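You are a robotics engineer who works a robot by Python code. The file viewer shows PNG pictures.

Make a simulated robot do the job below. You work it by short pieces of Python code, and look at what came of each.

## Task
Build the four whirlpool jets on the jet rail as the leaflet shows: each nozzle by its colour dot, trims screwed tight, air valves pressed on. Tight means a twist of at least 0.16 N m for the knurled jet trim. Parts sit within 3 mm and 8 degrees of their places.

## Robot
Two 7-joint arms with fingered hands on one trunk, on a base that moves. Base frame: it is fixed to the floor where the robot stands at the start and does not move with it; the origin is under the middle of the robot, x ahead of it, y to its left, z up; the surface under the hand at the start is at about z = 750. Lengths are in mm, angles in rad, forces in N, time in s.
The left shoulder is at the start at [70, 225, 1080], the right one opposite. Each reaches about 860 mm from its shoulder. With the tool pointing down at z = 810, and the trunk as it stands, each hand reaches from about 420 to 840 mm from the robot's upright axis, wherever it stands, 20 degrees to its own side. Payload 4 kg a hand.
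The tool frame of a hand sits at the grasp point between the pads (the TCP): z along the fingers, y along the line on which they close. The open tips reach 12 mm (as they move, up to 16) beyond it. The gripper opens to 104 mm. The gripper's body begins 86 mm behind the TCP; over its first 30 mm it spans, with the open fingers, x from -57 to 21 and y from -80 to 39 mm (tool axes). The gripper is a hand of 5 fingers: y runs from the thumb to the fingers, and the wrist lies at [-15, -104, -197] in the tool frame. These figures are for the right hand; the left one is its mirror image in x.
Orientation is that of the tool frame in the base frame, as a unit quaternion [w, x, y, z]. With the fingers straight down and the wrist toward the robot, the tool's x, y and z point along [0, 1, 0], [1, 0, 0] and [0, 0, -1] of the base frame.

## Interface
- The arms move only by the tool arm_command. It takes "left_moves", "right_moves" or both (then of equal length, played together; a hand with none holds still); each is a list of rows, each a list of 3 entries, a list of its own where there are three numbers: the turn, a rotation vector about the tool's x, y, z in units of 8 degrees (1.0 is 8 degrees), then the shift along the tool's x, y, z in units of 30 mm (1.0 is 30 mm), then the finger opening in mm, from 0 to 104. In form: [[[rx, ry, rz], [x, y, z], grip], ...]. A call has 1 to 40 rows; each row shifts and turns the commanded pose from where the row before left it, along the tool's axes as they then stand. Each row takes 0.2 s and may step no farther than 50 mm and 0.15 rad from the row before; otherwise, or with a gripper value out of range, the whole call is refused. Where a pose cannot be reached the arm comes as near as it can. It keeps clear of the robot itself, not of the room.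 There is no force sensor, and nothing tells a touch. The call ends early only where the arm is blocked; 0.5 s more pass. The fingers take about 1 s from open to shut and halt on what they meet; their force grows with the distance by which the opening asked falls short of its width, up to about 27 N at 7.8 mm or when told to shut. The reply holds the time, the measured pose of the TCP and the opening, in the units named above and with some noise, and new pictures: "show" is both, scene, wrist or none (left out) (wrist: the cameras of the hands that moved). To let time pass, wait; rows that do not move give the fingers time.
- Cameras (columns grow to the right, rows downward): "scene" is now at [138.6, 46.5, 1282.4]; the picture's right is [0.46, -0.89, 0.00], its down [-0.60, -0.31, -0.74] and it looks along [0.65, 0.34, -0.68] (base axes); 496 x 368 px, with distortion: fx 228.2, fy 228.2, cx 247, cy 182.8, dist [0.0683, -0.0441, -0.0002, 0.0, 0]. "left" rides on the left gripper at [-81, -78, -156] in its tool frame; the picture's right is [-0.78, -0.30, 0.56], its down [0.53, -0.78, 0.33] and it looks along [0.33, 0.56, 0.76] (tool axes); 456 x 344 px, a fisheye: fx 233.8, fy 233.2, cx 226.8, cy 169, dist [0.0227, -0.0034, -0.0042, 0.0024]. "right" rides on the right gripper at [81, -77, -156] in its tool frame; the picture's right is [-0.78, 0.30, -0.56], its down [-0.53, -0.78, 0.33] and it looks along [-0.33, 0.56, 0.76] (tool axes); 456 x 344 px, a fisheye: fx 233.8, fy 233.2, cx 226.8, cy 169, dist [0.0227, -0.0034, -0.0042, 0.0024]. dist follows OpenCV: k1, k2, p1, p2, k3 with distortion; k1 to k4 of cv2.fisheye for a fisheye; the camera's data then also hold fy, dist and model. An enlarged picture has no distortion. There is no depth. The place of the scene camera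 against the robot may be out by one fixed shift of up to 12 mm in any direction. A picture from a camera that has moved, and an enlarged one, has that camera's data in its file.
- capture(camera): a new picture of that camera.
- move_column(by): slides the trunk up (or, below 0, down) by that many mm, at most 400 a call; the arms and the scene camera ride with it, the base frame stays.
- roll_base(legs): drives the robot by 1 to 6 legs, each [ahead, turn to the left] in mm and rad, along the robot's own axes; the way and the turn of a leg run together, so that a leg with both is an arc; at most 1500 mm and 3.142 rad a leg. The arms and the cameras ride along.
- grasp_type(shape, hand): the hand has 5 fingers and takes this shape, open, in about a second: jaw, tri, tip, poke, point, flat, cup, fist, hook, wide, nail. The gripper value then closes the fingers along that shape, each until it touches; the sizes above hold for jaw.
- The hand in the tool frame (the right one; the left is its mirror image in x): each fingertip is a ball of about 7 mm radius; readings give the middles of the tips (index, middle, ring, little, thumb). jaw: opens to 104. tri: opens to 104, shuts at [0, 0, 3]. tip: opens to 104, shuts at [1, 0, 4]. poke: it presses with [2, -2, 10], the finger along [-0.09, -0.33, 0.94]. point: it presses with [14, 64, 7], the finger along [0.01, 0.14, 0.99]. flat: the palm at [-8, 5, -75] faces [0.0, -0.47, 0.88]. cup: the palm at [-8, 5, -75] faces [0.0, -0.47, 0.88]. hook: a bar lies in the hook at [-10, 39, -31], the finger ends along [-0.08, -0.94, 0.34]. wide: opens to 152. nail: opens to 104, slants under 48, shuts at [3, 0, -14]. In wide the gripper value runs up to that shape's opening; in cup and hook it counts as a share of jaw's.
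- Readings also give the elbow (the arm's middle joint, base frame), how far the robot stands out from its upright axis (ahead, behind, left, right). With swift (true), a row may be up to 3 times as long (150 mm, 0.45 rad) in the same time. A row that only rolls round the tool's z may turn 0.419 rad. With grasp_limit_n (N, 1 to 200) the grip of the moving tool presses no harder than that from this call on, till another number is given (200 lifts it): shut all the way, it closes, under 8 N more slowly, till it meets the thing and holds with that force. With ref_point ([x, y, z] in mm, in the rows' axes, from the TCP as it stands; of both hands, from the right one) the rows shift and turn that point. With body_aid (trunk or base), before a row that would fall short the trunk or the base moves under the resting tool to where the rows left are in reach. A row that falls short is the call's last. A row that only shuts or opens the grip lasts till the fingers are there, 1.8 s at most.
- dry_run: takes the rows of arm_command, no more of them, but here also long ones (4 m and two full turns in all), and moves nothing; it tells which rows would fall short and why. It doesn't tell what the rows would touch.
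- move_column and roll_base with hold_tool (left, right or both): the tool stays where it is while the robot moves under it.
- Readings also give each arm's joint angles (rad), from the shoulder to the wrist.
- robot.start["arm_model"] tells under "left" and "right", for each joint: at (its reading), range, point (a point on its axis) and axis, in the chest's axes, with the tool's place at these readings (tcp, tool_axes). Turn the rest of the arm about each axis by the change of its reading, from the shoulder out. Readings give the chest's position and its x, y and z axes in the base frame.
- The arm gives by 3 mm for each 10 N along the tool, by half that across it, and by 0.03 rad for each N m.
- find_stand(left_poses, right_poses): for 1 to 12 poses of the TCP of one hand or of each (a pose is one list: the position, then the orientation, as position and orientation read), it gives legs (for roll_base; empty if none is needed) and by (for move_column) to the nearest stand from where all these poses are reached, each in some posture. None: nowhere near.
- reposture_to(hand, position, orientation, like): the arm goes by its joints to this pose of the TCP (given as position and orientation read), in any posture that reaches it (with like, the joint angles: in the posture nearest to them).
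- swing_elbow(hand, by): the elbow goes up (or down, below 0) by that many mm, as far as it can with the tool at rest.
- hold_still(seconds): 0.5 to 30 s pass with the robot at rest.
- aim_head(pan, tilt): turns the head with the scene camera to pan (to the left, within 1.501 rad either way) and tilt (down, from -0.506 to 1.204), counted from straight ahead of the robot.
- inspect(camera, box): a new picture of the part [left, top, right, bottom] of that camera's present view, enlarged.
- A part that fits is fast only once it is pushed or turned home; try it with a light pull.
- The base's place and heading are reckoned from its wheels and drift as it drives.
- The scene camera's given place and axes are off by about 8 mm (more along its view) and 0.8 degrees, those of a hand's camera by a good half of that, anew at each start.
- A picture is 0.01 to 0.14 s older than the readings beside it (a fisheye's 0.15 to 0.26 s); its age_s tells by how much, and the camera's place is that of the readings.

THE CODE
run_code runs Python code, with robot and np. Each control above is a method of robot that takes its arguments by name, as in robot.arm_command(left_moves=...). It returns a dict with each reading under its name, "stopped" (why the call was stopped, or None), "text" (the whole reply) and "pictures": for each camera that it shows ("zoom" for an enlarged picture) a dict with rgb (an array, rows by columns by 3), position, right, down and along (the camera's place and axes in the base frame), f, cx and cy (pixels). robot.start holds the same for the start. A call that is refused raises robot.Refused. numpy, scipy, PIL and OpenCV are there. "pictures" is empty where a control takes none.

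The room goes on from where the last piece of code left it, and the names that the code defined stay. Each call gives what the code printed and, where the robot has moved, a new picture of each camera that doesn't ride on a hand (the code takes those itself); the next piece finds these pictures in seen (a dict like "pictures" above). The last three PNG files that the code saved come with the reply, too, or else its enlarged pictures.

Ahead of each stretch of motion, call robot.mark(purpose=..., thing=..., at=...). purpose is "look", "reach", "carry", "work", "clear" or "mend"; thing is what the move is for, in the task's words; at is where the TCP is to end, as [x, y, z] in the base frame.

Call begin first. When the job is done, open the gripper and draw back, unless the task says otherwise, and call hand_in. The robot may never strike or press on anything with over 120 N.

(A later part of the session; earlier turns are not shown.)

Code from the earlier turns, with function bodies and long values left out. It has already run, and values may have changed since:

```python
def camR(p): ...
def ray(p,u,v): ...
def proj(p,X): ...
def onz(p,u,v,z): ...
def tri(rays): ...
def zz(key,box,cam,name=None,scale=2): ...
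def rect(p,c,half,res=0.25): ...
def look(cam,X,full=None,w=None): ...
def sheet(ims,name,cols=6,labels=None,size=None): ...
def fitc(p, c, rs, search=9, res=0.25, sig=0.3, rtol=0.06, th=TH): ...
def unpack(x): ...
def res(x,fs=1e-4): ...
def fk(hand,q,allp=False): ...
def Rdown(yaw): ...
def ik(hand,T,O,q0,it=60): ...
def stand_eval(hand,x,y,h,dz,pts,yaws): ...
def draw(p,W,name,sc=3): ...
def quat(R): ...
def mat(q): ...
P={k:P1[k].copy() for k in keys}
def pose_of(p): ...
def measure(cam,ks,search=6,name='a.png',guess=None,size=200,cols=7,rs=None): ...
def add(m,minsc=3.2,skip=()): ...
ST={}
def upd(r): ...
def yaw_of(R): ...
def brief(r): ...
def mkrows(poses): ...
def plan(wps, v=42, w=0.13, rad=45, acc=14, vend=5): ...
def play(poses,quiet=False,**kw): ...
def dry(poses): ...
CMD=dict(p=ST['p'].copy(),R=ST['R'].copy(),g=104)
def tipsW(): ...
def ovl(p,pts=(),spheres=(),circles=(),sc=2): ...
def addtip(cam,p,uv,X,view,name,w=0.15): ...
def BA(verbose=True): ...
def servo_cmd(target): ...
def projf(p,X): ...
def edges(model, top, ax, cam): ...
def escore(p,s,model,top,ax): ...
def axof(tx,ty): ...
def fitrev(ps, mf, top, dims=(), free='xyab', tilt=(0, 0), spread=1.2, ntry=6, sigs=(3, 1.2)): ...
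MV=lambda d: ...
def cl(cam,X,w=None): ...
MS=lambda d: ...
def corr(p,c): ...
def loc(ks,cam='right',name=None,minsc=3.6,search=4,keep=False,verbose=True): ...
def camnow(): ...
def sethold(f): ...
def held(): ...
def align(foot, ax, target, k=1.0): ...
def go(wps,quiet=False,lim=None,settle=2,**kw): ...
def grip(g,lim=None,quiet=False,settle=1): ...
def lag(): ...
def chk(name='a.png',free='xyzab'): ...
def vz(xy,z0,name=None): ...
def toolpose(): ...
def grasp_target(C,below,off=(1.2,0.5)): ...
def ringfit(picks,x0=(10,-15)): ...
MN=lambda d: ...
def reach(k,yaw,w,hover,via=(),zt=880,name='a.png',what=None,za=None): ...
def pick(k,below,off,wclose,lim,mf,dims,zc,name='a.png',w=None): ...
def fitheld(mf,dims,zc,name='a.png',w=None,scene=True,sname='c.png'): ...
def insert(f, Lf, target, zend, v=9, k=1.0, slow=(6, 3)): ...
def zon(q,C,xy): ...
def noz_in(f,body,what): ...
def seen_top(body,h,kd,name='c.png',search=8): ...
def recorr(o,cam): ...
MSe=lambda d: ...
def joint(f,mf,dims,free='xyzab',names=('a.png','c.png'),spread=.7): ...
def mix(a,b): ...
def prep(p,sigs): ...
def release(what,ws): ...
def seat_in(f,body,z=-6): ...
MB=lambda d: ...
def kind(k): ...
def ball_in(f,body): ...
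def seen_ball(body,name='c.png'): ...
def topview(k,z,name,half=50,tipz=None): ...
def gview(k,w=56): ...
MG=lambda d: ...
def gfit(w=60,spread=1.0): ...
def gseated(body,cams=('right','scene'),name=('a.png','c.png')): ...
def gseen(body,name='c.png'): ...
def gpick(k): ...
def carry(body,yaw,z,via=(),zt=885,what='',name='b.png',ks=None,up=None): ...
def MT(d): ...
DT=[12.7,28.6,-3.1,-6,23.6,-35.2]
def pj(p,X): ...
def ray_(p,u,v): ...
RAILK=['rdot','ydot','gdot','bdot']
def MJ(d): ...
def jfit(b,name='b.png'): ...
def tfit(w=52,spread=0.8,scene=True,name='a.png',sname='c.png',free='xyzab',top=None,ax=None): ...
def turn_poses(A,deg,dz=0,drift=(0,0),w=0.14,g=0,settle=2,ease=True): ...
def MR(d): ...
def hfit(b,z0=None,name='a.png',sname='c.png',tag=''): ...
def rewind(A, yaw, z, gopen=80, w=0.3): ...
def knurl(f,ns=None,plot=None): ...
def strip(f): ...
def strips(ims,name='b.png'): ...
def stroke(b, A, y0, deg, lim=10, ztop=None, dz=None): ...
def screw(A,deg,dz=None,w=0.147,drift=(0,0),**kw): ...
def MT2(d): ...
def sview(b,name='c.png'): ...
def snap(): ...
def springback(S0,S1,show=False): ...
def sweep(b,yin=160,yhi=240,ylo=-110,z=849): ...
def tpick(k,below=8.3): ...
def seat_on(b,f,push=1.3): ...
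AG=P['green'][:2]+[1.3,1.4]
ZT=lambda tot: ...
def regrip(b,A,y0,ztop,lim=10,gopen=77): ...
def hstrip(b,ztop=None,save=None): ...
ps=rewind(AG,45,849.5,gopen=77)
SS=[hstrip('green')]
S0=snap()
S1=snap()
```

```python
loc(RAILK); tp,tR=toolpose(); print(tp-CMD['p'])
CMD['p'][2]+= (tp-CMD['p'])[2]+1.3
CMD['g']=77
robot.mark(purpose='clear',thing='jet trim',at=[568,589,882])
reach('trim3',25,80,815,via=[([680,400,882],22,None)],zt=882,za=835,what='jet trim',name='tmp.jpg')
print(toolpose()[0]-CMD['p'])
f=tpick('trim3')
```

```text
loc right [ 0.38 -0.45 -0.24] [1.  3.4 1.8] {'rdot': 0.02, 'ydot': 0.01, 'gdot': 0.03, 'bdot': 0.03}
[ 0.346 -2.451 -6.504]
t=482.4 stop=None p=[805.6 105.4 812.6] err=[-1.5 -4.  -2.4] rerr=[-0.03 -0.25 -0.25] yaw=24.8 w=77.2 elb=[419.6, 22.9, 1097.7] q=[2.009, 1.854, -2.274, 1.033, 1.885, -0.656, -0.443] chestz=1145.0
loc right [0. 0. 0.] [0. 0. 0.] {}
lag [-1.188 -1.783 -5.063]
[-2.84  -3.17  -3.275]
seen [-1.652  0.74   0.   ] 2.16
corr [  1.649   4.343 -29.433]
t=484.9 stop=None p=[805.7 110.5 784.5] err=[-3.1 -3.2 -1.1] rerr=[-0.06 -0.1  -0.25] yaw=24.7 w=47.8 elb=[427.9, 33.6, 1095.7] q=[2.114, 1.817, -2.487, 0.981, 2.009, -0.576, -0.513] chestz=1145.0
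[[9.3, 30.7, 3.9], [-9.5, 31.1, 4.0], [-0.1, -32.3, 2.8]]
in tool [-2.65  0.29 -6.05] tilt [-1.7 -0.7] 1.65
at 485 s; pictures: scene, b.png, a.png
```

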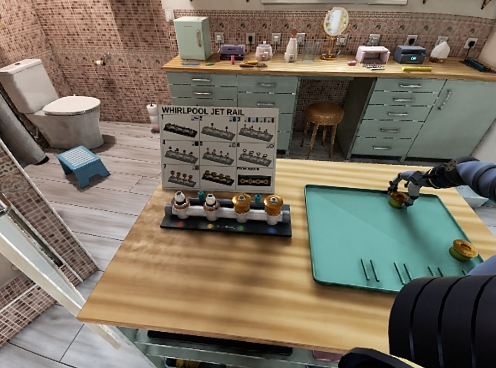

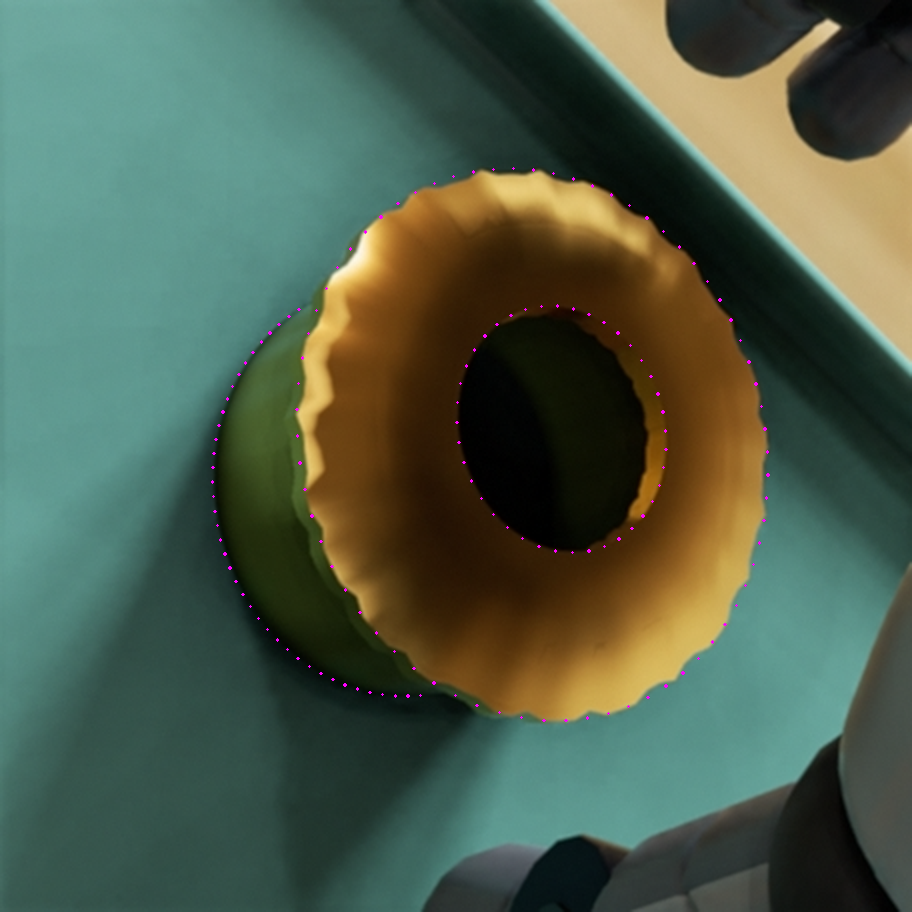

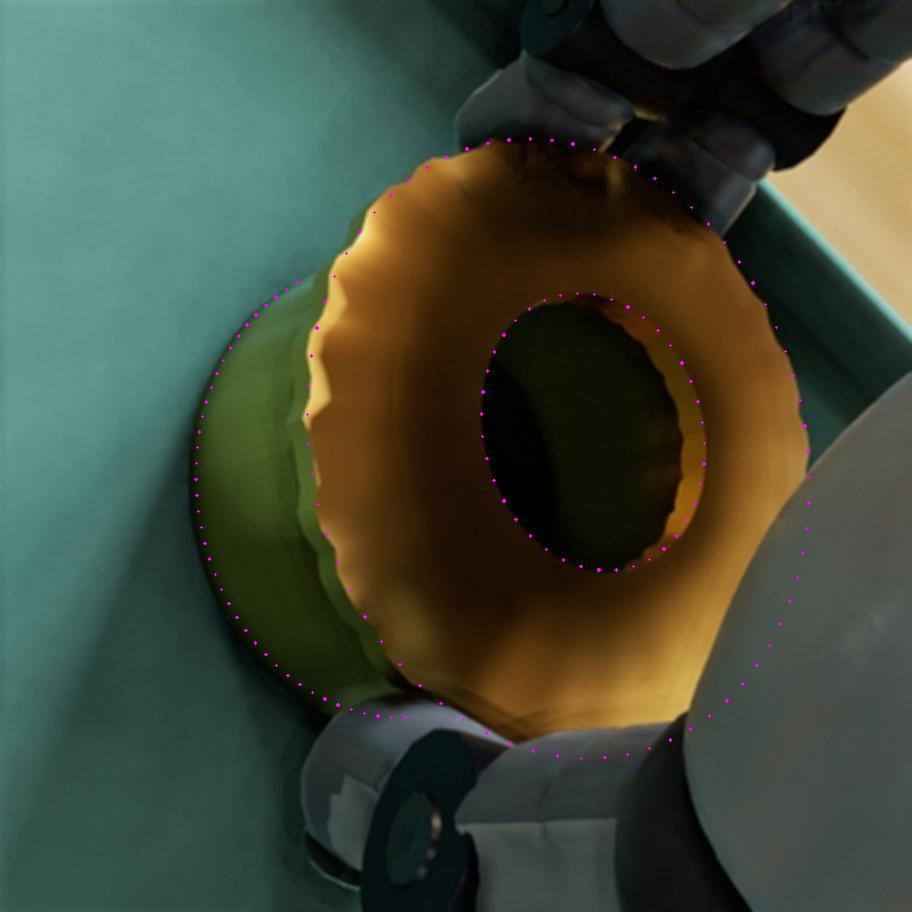

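```python
sweep('yellow',yin=175,yhi=200)
carry('yellow',172,893,via=[([670,420,897],80,None),([590,600,897],140,None)],zt=898,what='jet trim',up=820,name='tmp.jpg')
f=tfit(spread=1.3); print(P['yellow'],toolpose()[0]-CMD['p'])
```

```text
yellow down: row 4 = 165 every row is in reach
yellow up: {4: 145, 5: 115, 6: 85, 7: 55, 8: 25, 9: -5, 10: -35, 11: -20, 12: 10, 13: 40, 14: 70, 15: 100, 16: 130, 17: 150, 18: 160, 19: 170, 20: 180, 21: 190, 22: 200} right hand would fall short: row 22 (row 22: joint 4 at its end (1 is at the shoulder); short by 3.0 mm and 0.122 rad; the last pose is in reach with the trunk moved by -50.0 mm; with body_aid the rob
t=490.6 stop=None p=[547.  680.9 891.9] err=[ 1.5 -2.5 -1.1] rerr=[-0.09 -0.08 -0.28] yaw=171.7 w=44.8 elb=[489.4, 421.0, 1144.5] q=[1.583, 0.501, -1.909, 0.67, 2.442, -1.616, -1.969] chestz=1148.6
loc right [0.29 0.09 0.07] [-1.4  3.6  0.2] {'ydot': 0.01, 'bdot': 0.0}
lag [-2.991 -1.585 -1.45 ]
shift [-0.891  0.526  2.382] top [544.851 685.533 901.32 ] foot [543.728 683.923 866.175] tilt [1.829 2.621] 1.8
[543.408 680.421 824.635] [ 0.213 -1.077  0.071]
at 491 s; pictures: scene, a.png, c.png
```

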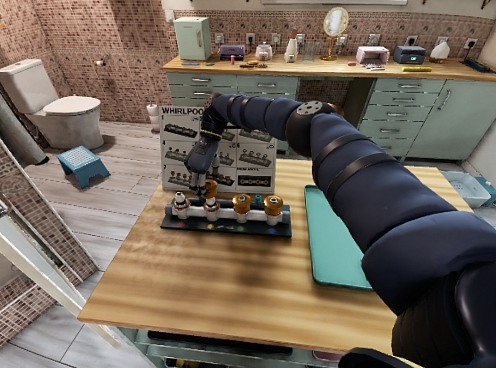

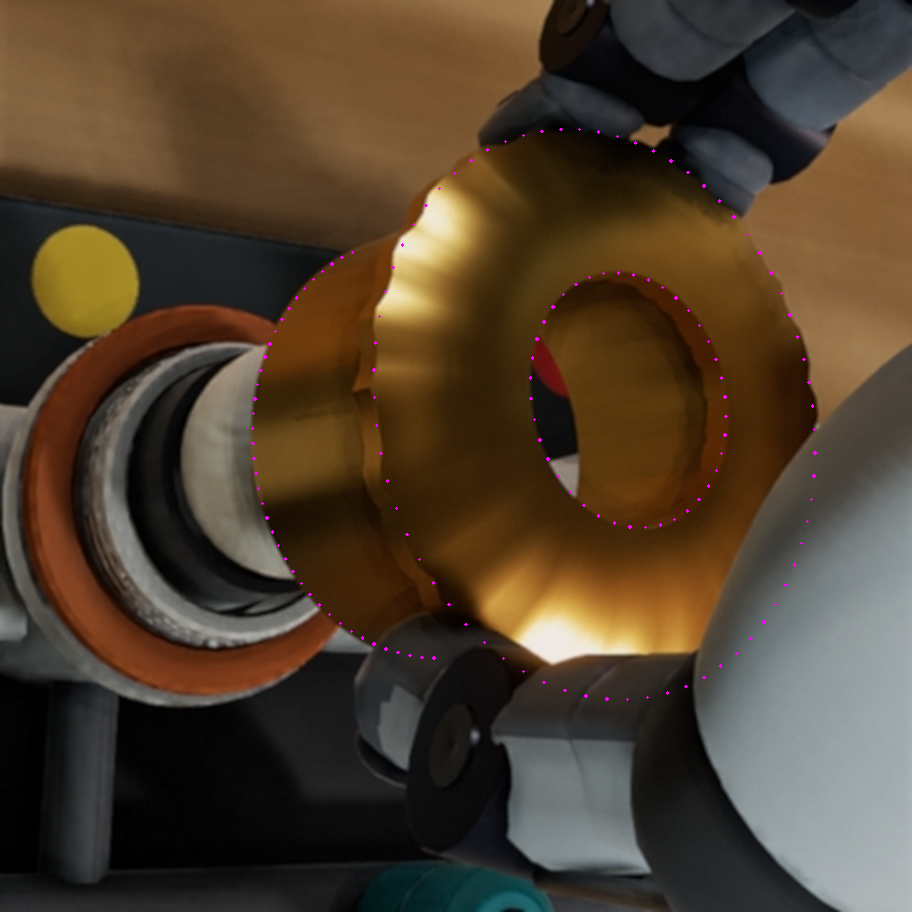

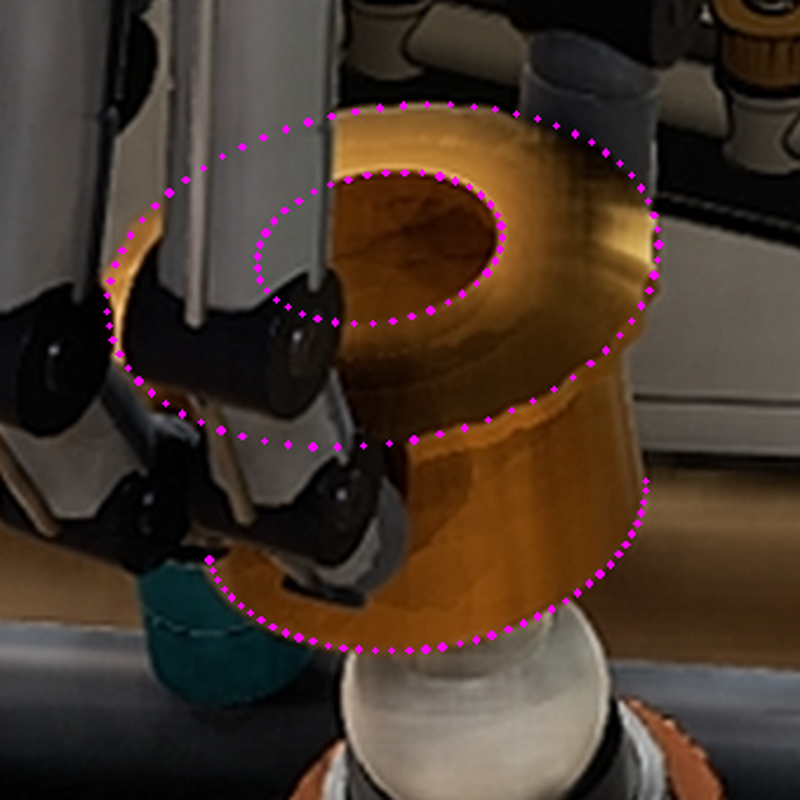

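```python
insert(f,35.2,P['yellow'],P['yellow'][2]+2.5,k=1.0,slow=(4,3))
f=tfit(); print(P['yellow'],toolpose()[0]-CMD['p'])
```

```text
move [ -1.176  -4.73  -39.049]
t=492.7 stop=None p=[544.8 677.2 851.9] err=[ 0.5 -1.5 -2.1] rerr=[ 0.25 -0.07 -0.27] yaw=171.7 w=44.4 elb=[498.5, 404.1, 1132.9] q=[1.527, 0.559, -1.902, 0.777, 2.41, -1.475, -2.002] chestz=1152.0
shift [ 0.253 -0.508  0.579] top [543.043 680.408 861.363] foot [542.954 680.549 826.164] tilt [ 0.146 -0.229] 1.62
[543.408 680.421 824.635] [-0.423 -0.575 -1.526]
at 493 s; pictures: scene, a.png, c.png
```

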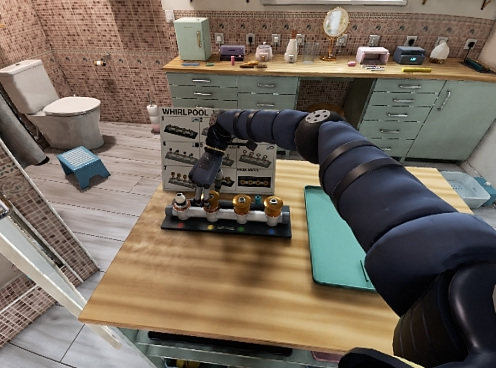

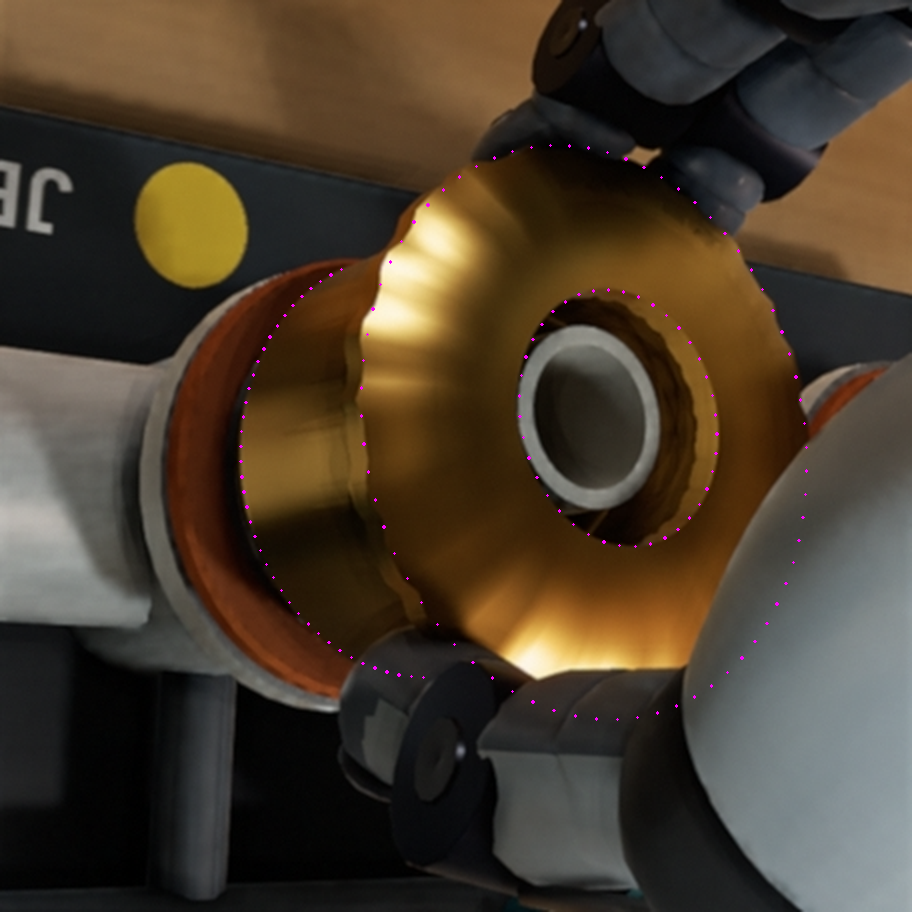

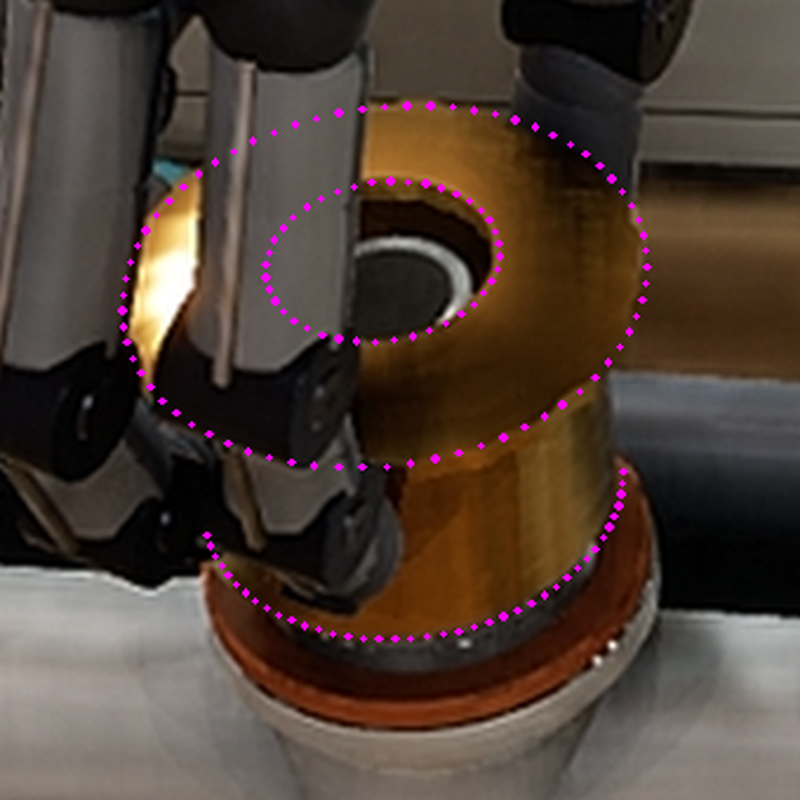

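```python
A=seat_on('yellow',f)
f=hfit('yellow',z0=858,name='tmp.jpg',sname='tmp.jpg')
AY=P['yellow'][:2]+[0.7,1.3]
_hs=hstrip
def hstrip(b,ztop=None,save=None):
    global IT
    loc(RAILK,verbose=False); tp,tR=toolpose()
    best=None
    p1=cl('right',tp+tR@np.array([0,-1,4]),46)
    for zz in (-6,-9.5,-13):
        top=tp+tR@np.array([0,-1.0,zz])
        f=fitrev([p1],MT2,top,dims=DT,free='xyz',spread=1.0,ntry=4); f['p1']=p1
        it=tR.T@(f['top']-tp)
        if np.hypot(it[0],it[1]+1)<4.5 and (best is None or f['sc']>best['sc']): best=f
    f=best; IT=tR.T@(f['top']-tp)
    if save: f['ims'][0].save(save)
    print('   hand fit: in tool',IT.round(2),round(f['sc'],2),'tips',ST['tips'][[0,1,4]].round(1).tolist())
    return strip(f)
if abs(f['d'][2]-1.5)<1.2 and np.hypot(*f['tilt'])<2.5:
    robot.mark(purpose='work',thing='jet trim',at=[543,680,845])
    SS=[hstrip('yellow')]
    screw(A,252,dz=-1.8,drift=AY-A); TOT=252
    SS.append(hstrip('yellow',save='a.png')); sview('yellow'); strips(SS)
```

```text
t=493.8 stop=None p=[546.4 676.8 848.5] err=[ 1.7 -1.8 -0.9] rerr=[ 0.25 -0.07 -0.27] yaw=171.7 w=44.5 elb=[498.2, 404.6, 1129.0] q=[1.518, 0.555, -1.901, 0.768, 2.407, -1.473, -2.009] chestz=1152.0
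axis cmd - P [0.377 0.53 ]
 trim top [543.92 679.88 858.12] tilt [0.3 0.5] sc 1.74 | ball [542.61 679.85 856.62] 3.2 | trim-ball [1.3  0.03 1.51]
   in tool [-2.73  0.87 -8.82] tool-CMD [-0.02 -1.03 -0.24] tips [[8.5, 28.6, 3.7], [-8.9, 30.6, 3.9], [1.7, -29.7, 3.5]]
   hand fit: in tool [ -1.86   0.02 -10.42] 1.58 tips [[8.5, 28.6, 3.7], [-8.9, 30.6, 3.9], [1.7, -29.7, 3.5]]
t=500.8 stop=None p=[547.6 683.8 847.2] err=[ 1.5  0.5 -0.4] rerr=[-0.19  0.12 -0.58] yaw=-80.6 w=43.2 elb=[436.9, 489.1, 1112.9] q=[1.475, 0.243, -1.792, 0.656, 1.51, -1.943, 2.717] chestz=1147.4
   hand fit: in tool [ -2.67   1.39 -10.39] 1.46 tips [[7.7, 29.4, 4.0], [-8.9, 30.6, 3.9], [0.7, -29.1, 3.5]]
loc scene [ 0.01 -0.05 -0.08] [ 0.7 -0.9 -0.9] {'rdot': 0.03, 'ydot': 0.04, 'gdot': 0.05, 'bdot': 0.03}
at 501 s; pictures: scene, a.png, c.png, b.png
```

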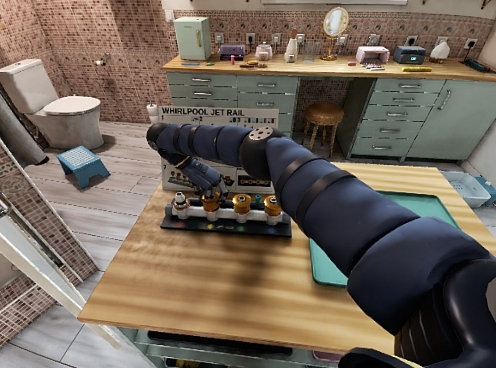

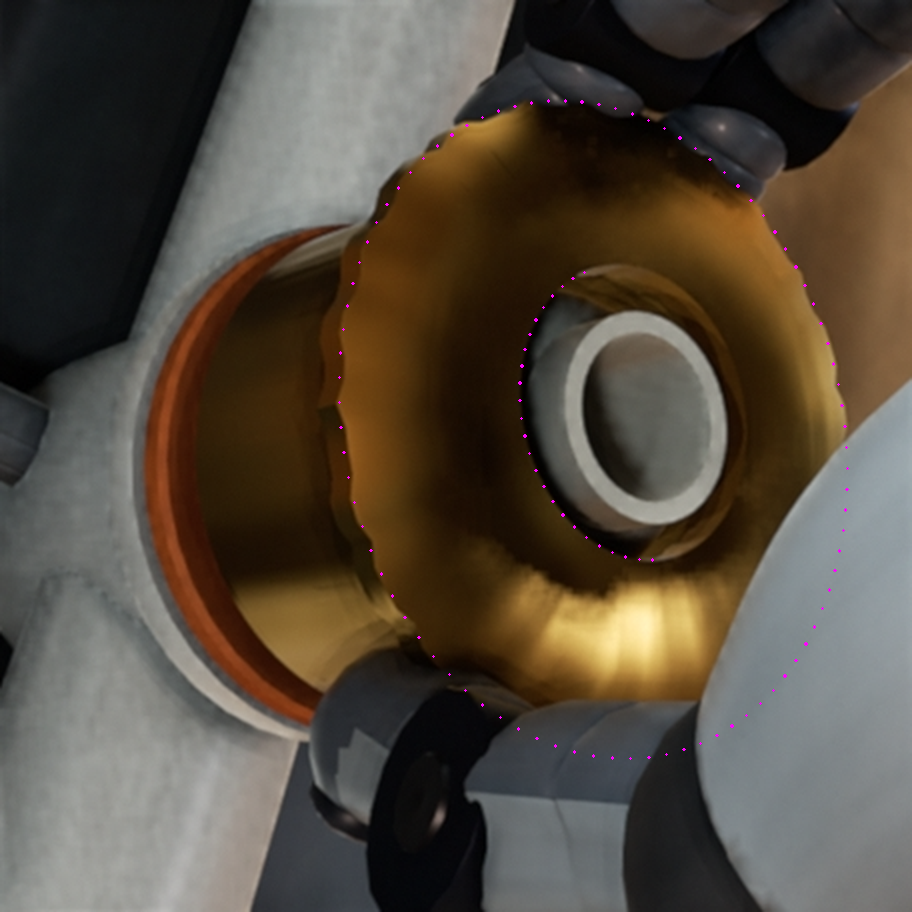

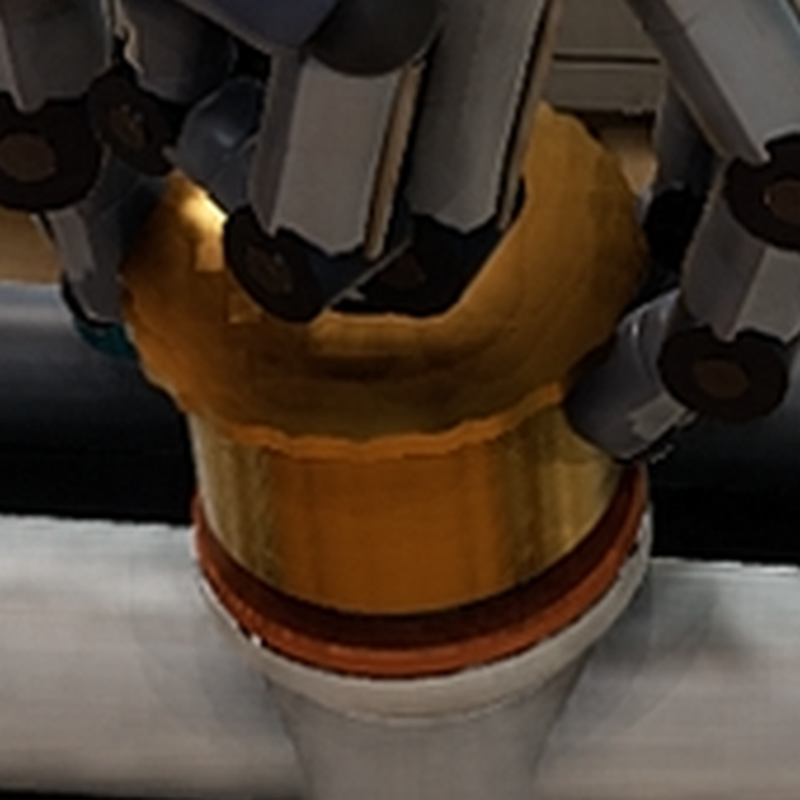

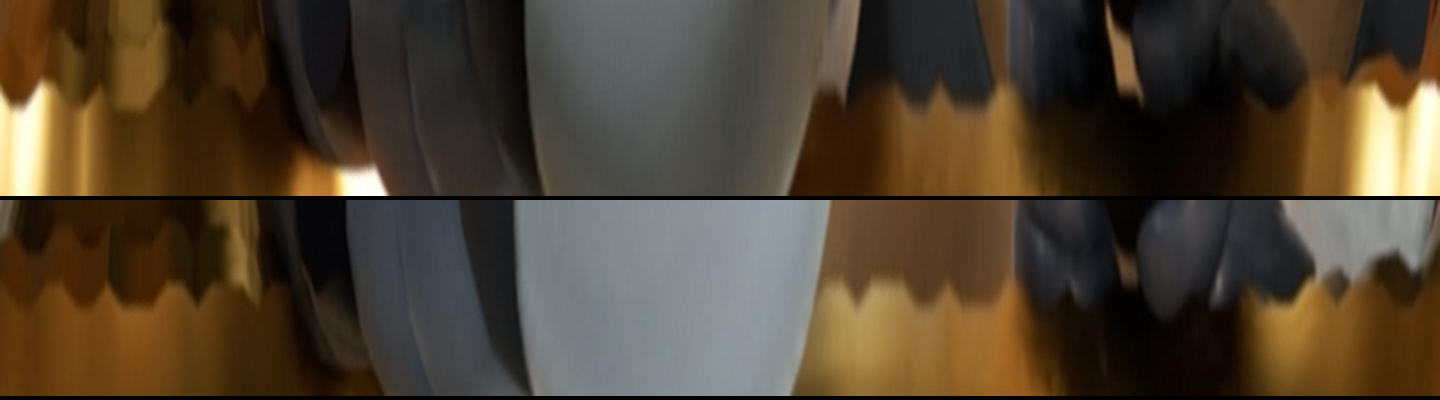

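```python
def regrip(b,A,y0,lim=10,gopen=77,want=-8.0):
    z=CMD['p'][2]+np.clip(-IT[2]+want,-2,3.5)
    ps=rewind(A,y0,z,gopen=gopen); ps.append((ps[-1][0],ps[-1][1],0))
    t=dry(ps)
    if not t.startswith('every'): raise RuntimeError(t[:400])
    play(ps,grasp_limit_n=lim)
SS=[]
for i in range(2):
    regrip('yellow',AY,165); SS.append(hstrip('yellow'))
    screw(AY,244,dz=-1.4); TOT+=244
    SS.append(hstrip('yellow',save='a.png'))
sview('yellow'); strips(SS); print(TOT)
```

```text
t=508.6 stop=None p=[543.7 682.8 848.3] err=[ 0.4  0.9 -1.7] rerr=[-0.23  0.11 -0.53] yaw=164.5 w=44.4 elb=[493.7, 402.6, 1099.5] q=[1.414, 0.548, -1.616, 0.714, 2.211, -1.543, -1.836] chestz=1147.6
   hand fit: in tool [ 2.63 -0.77 -7.44] 1.55 tips [[9.6, 28.2, 3.9], [-9.2, 25.4, 4.4], [0.0, -33.4, 3.0]]
t=515.1 stop=None p=[544.6 680.1 845.6] err=[ 0.3 -0.8 -3. ] rerr=[ 0.01 -0.11 -0.33] yaw=-79.3 w=44.2 elb=[442.5, 482.6, 1103.4] q=[1.438, 0.274, -1.686, 0.759, 1.374, -1.983, 2.787] chestz=1149.9
   hand fit: in tool [ 2.16 -0.46 -9.02] 1.47 tips [[8.3, 28.9, 3.9], [-9.2, 25.4, 4.4], [0.4, -31.9, 2.6]]
t=522.0 stop=None p=[543.9 682.4 849.1] err=[ 0.6  0.5 -0.5] rerr=[-0.16  0.02 -0.37] yaw=164.6 w=53.4 elb=[497.0, 404.8, 1099.2] q=[1.391, 0.553, -1.548, 0.724, 2.154, -1.557, -1.822] chestz=1150.4
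   hand fit: in tool [ 2.52 -1.66 -4.63] 1.92 tips [[9.8, 32.9, 4.5], [-7.8, 31.7, 4.4], [0.5, -36.4, 3.2]]
t=528.8 stop=None p=[545.3 681.  847.6] err=[ 1.   0.1 -0.6] rerr=[ 0.38 -0.31 -0.09] yaw=-79.1 w=46.4 elb=[447.5, 479.1, 1099.2] q=[1.419, 0.279, -1.627, 0.763, 1.318, -2.0, 2.777] chestz=1148.9
   hand fit: in tool [ 1.4  -0.32 -6.58] 1.46 tips [[8.1, 30.8, 4.3], [-8.6, 30.4, 4.2], [-0.1, -33.3, 3.4]]
loc scene [-0.02 -0.04 -0.05] [ 0.6 -0.8 -1.3] {'rdot': 0.04, 'ydot': 0.05, 'gdot': 0.04, 'bdot': 0.03}
740
at 529 s; pictures: scene, a.png, c.png, b.png
```

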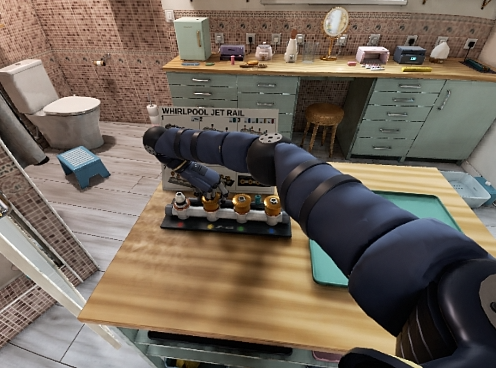

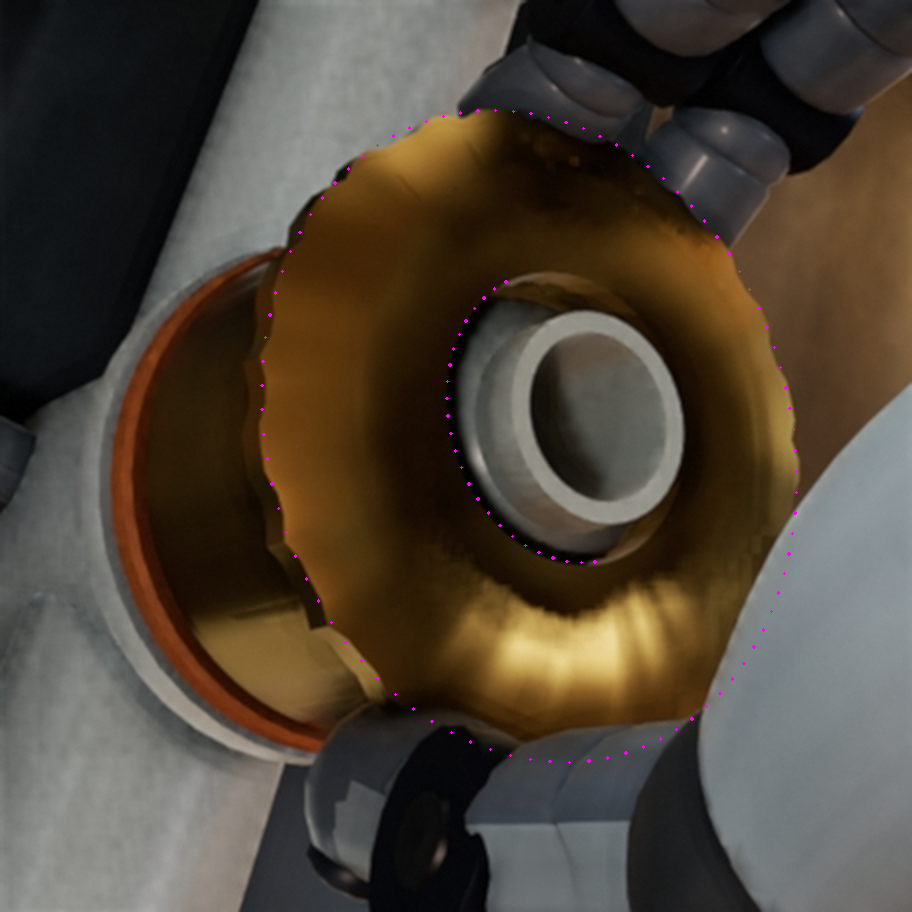

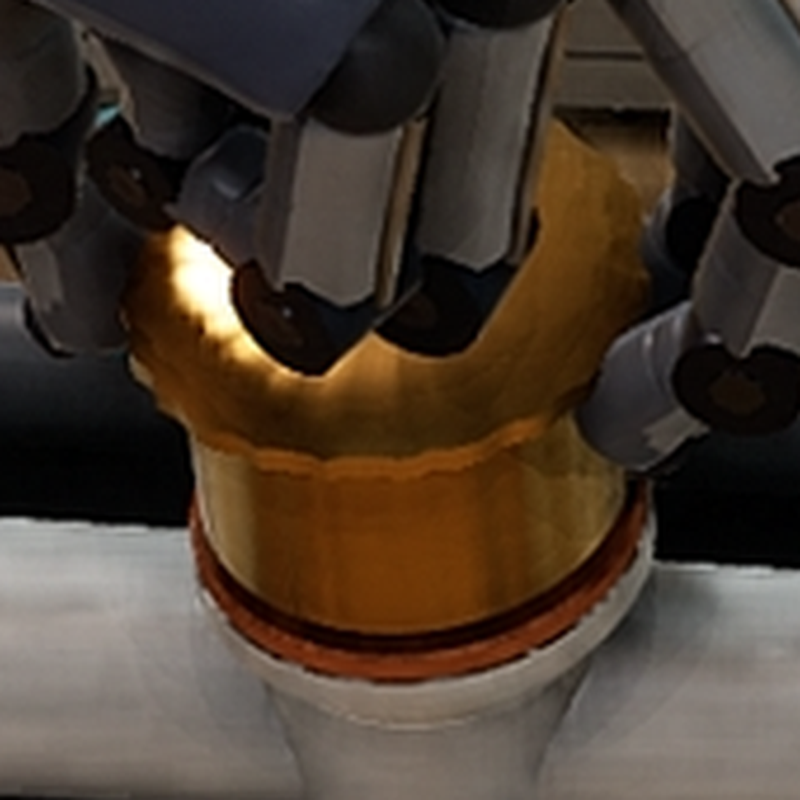

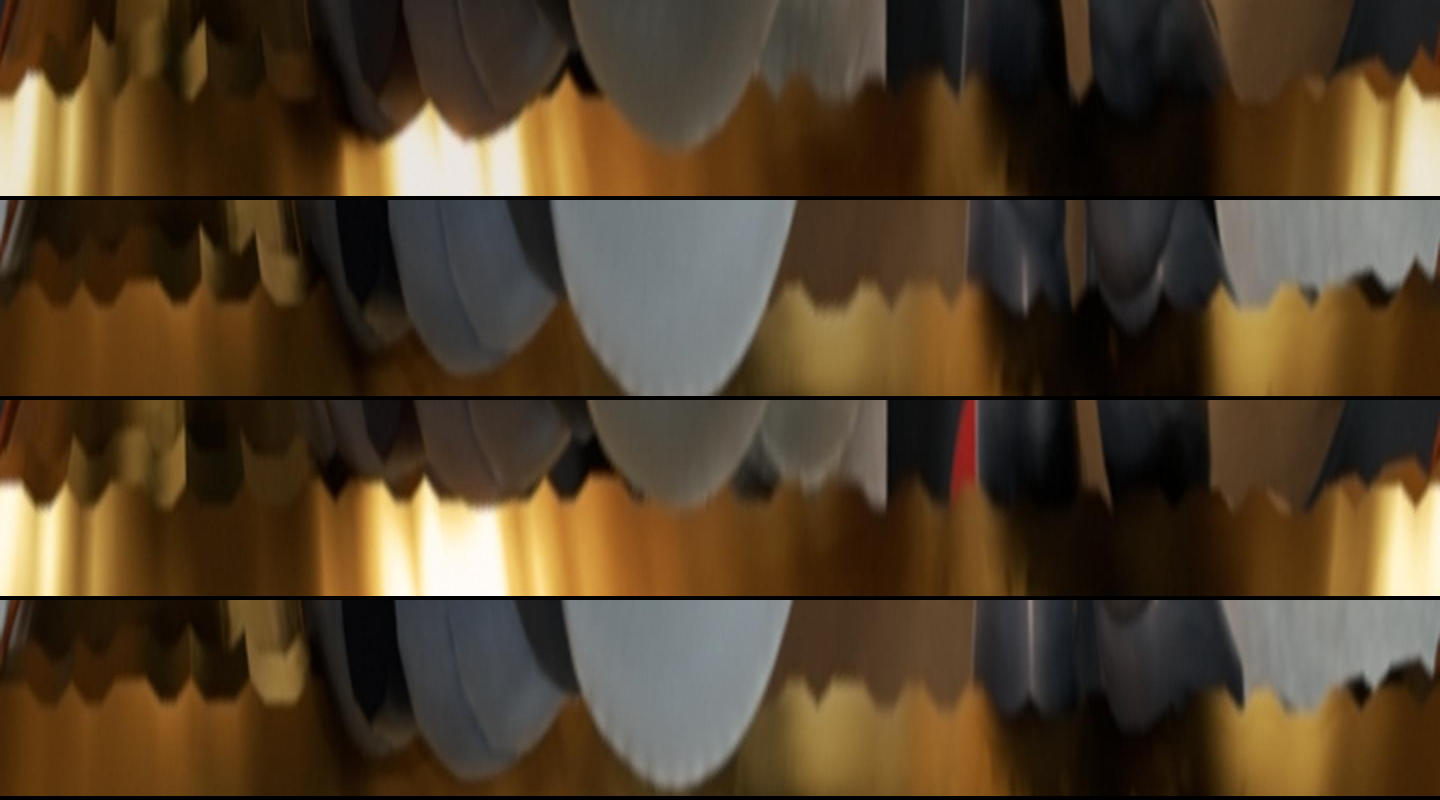

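```python
AY=AY+[0.4,-0.9]
SS=[]
regrip('yellow',AY,165,want=-8.5); SS.append(hstrip('yellow'))
screw(AY,232,dz=-1.4); TOT+=232
SS.append(hstrip('yellow'))
regrip('yellow',AY,155,lim=11,want=-8.5); SS.append(hstrip('yellow'))
screw(AY,115,dz=-0.7); TOT+=115
SS.append(hstrip('yellow',save='a.png'))
sview('yellow'); strips(SS); print(TOT)
```

```text
t=535.6 stop=None p=[544.  682.1 847.3] err=[0.3 1.1 1. ] rerr=[-0.16  0.02 -0.21] yaw=164.8 w=51.5 elb=[493.6, 406.1, 1098.3] q=[1.389, 0.548, -1.553, 0.716, 2.155, -1.559, -1.827] chestz=1148.9
   hand fit: in tool [ 2.92 -2.69 -6.26] 1.83 tips [[8.1, 29.7, 4.5], [-8.2, 30.5, 4.2], [-0.5, -37.2, 3.1]]
t=542.4 stop=None p=[545.2 679.6 844.5] err=[ 0.4 -0.5 -0.4] rerr=[ 0.32 -0.4  -0.27] yaw=-67.3 w=44.6 elb=[455.3, 465.3, 1093.9] q=[1.393, 0.332, -1.595, 0.913, 1.197, -1.983, 2.663] chestz=1150.7
   hand fit: in tool [ 1.17 -0.5  -7.91] 1.42 tips [[8.1, 28.5, 4.1], [-9.4, 26.3, 4.3], [-0.1, -32.5, 2.6]]
t=548.6 stop=None p=[544.4 680.4 844. ] err=[ 0.6 -0.8 -0.3] rerr=[-0.1  -0.06 -0.48] yaw=154.5 w=49.4 elb=[502.0, 378.6, 1094.8] q=[1.365, 0.634, -1.529, 0.852, 2.152, -1.419, -1.648] chestz=1150.9
   hand fit: in tool [ 1.97 -1.64 -7.69] 1.71 tips [[8.1, 30.3, 4.2], [-9.4, 29.5, 3.9], [-0.2, -34.2, 3.2]]
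t=552.3 stop=None p=[545.7 680.6 842.2] err=[ 0.6 -0.7 -1.4] rerr=[ 0.21 -0.1   0.35] yaw=40.4 w=44.2 elb=[527.8, 309.5, 1133.3] q=[1.508, 0.86, -1.834, 1.717, 0.81, -1.052, 1.386] chestz=1152.7
   hand fit: in tool [ 0.27 -0.67 -8.18] 1.47 tips [[8.8, 27.5, 4.1], [-8.6, 27.2, 2.6], [-3.7, -32.2, 2.6]]
loc scene [ 0.   -0.04 -0.08] [ 0.6 -0.8 -1.2] {'rdot': 0.05, 'ydot': 0.08, 'gdot': 0.02, 'bdot': 0.01}
1087
at 552 s; pictures: scene, a.png, c.png, b.png
```

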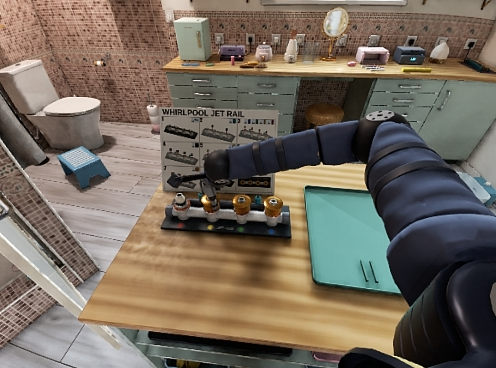

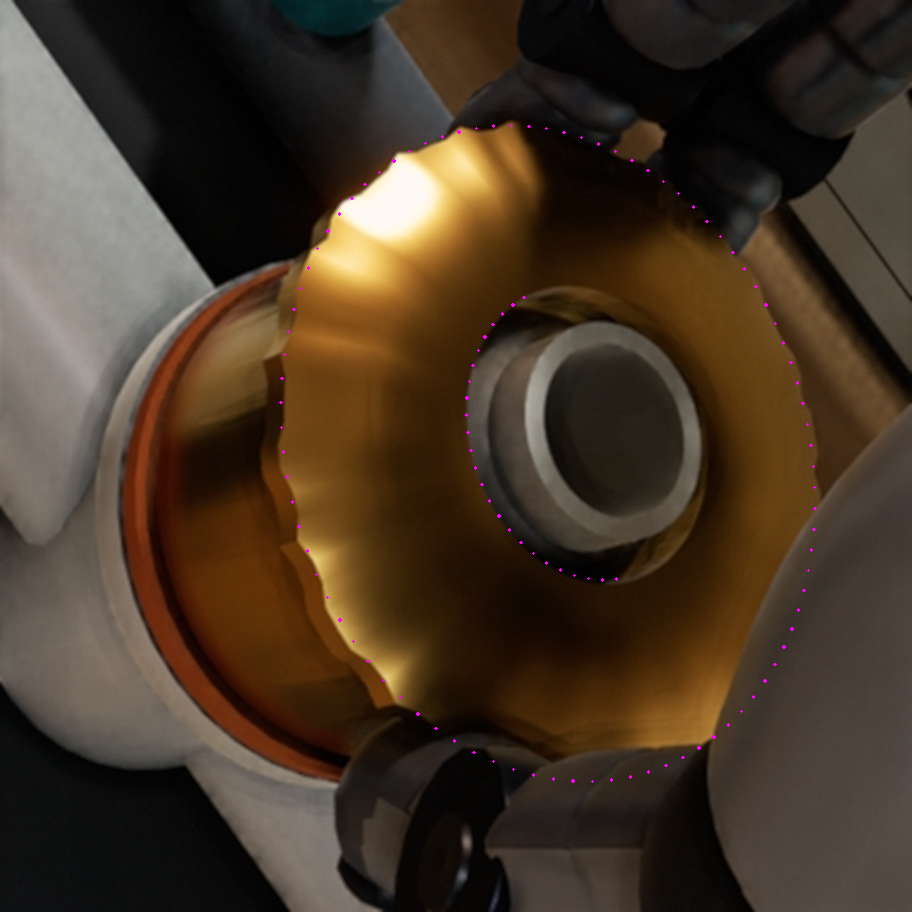

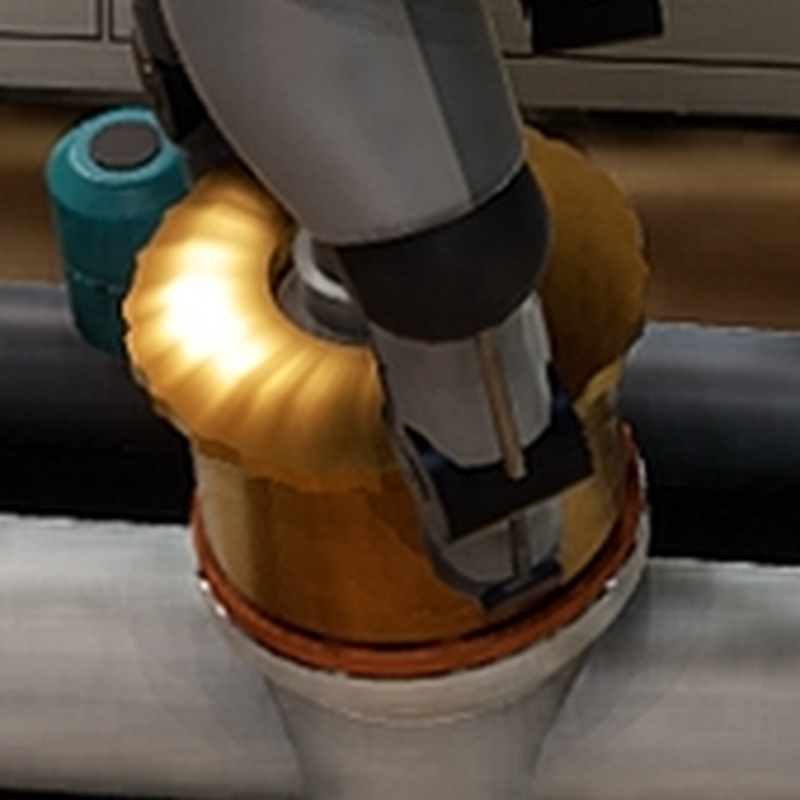

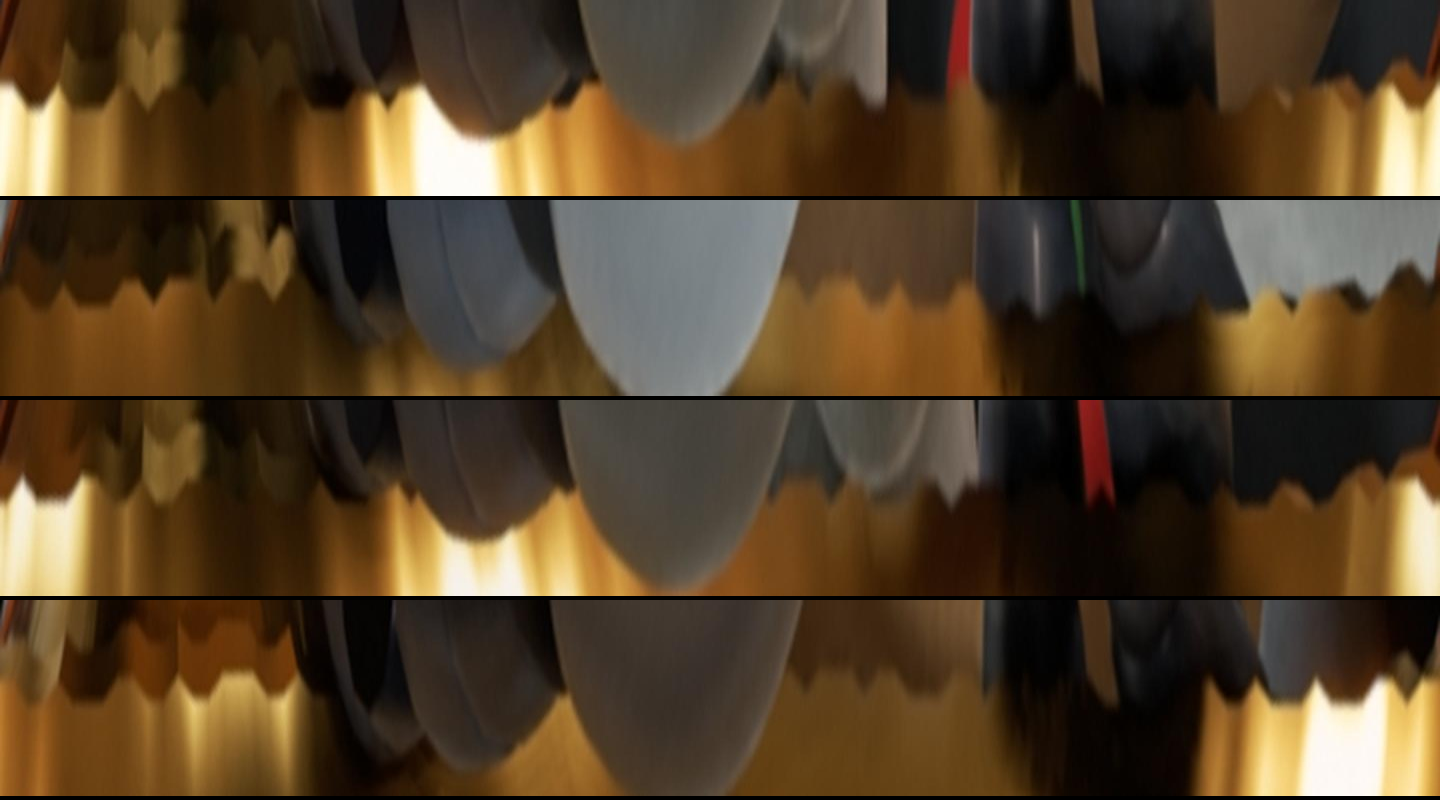

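```python
SS=SS[-1:]
screw(AY,17,dz=0,w=0.11); SS.append(hstrip('yellow'))
screw(AY,14,dz=0,w=0.11); SS.append(hstrip('yellow',save='a.png')); strips(SS); S0=snap()
robot.mark(purpose='clear',thing='jet trim',at=CMD['p'].round().tolist())
play([(CMD['p'].copy(),CMD['R'].copy(),77),(CMD['p'].copy(),CMD['R'].copy(),77)])
S1=snap(); om=springback(S0,S1,False); sview('yellow')
```

```text
t=553.6 stop=None p=[544.9 681.2 841.6] err=[-0.3  0.1 -2. ] rerr=[0.41 0.   0.67] yaw=23.7 w=43.8 elb=[521.1, 336.9, 1130.0] q=[1.508, 0.782, -1.826, 1.691, 0.808, -1.265, 1.66] chestz=1148.6
   hand fit: in tool [  1.28  -1.05 -10.03] 1.47 tips [[8.8, 27.5, 4.1], [-8.6, 27.2, 2.6], [-3.7, -32.2, 2.6]]
t=555.2 stop=None p=[545.2 683.3 841.1] err=[-0.1  2.4 -2.5] rerr=[ 0.42 -0.21  0.82] yaw=9.8 w=42.9 elb=[510.6, 356.5, 1125.2] q=[1.484, 0.709, -1.789, 1.63, 0.834, -1.431, 1.845] chestz=1149.4
   hand fit: in tool [-2.89 -0.93 -9.82] 1.41 tips [[9.5, 26.1, 3.1], [-8.5, 27.8, 4.4], [0.4, -32.2, 3.3]]
t=556.9 stop=None p=[547.5 681.4 845.2] err=[2.2 0.5 1.6] rerr=[ 0.1  -0.24 -0.24] yaw=8.8 w=75.2 elb=[513.6, 359.2, 1124.6] q=[1.487, 0.709, -1.784, 1.627, 0.841, -1.447, 1.847] chestz=1149.6
spring-back by pictures deg [-0.16 -0.41 -0.99] TCP shift [ 2.36 -2.91  2.5 ] n 242 res 0.103 -> twist 0.57 N m | by readings [-0.32 -0.02 -1.06]
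loc scene [ 0.07 -0.04 -0.1 ] [ 0.5 -1.  -1.6] {'rdot': 0.06, 'ydot': 0.06, 'gdot': 0.05, 'bdot': 0.04}
at 557 s; pictures: scene, a.png, b.png, c.png
```

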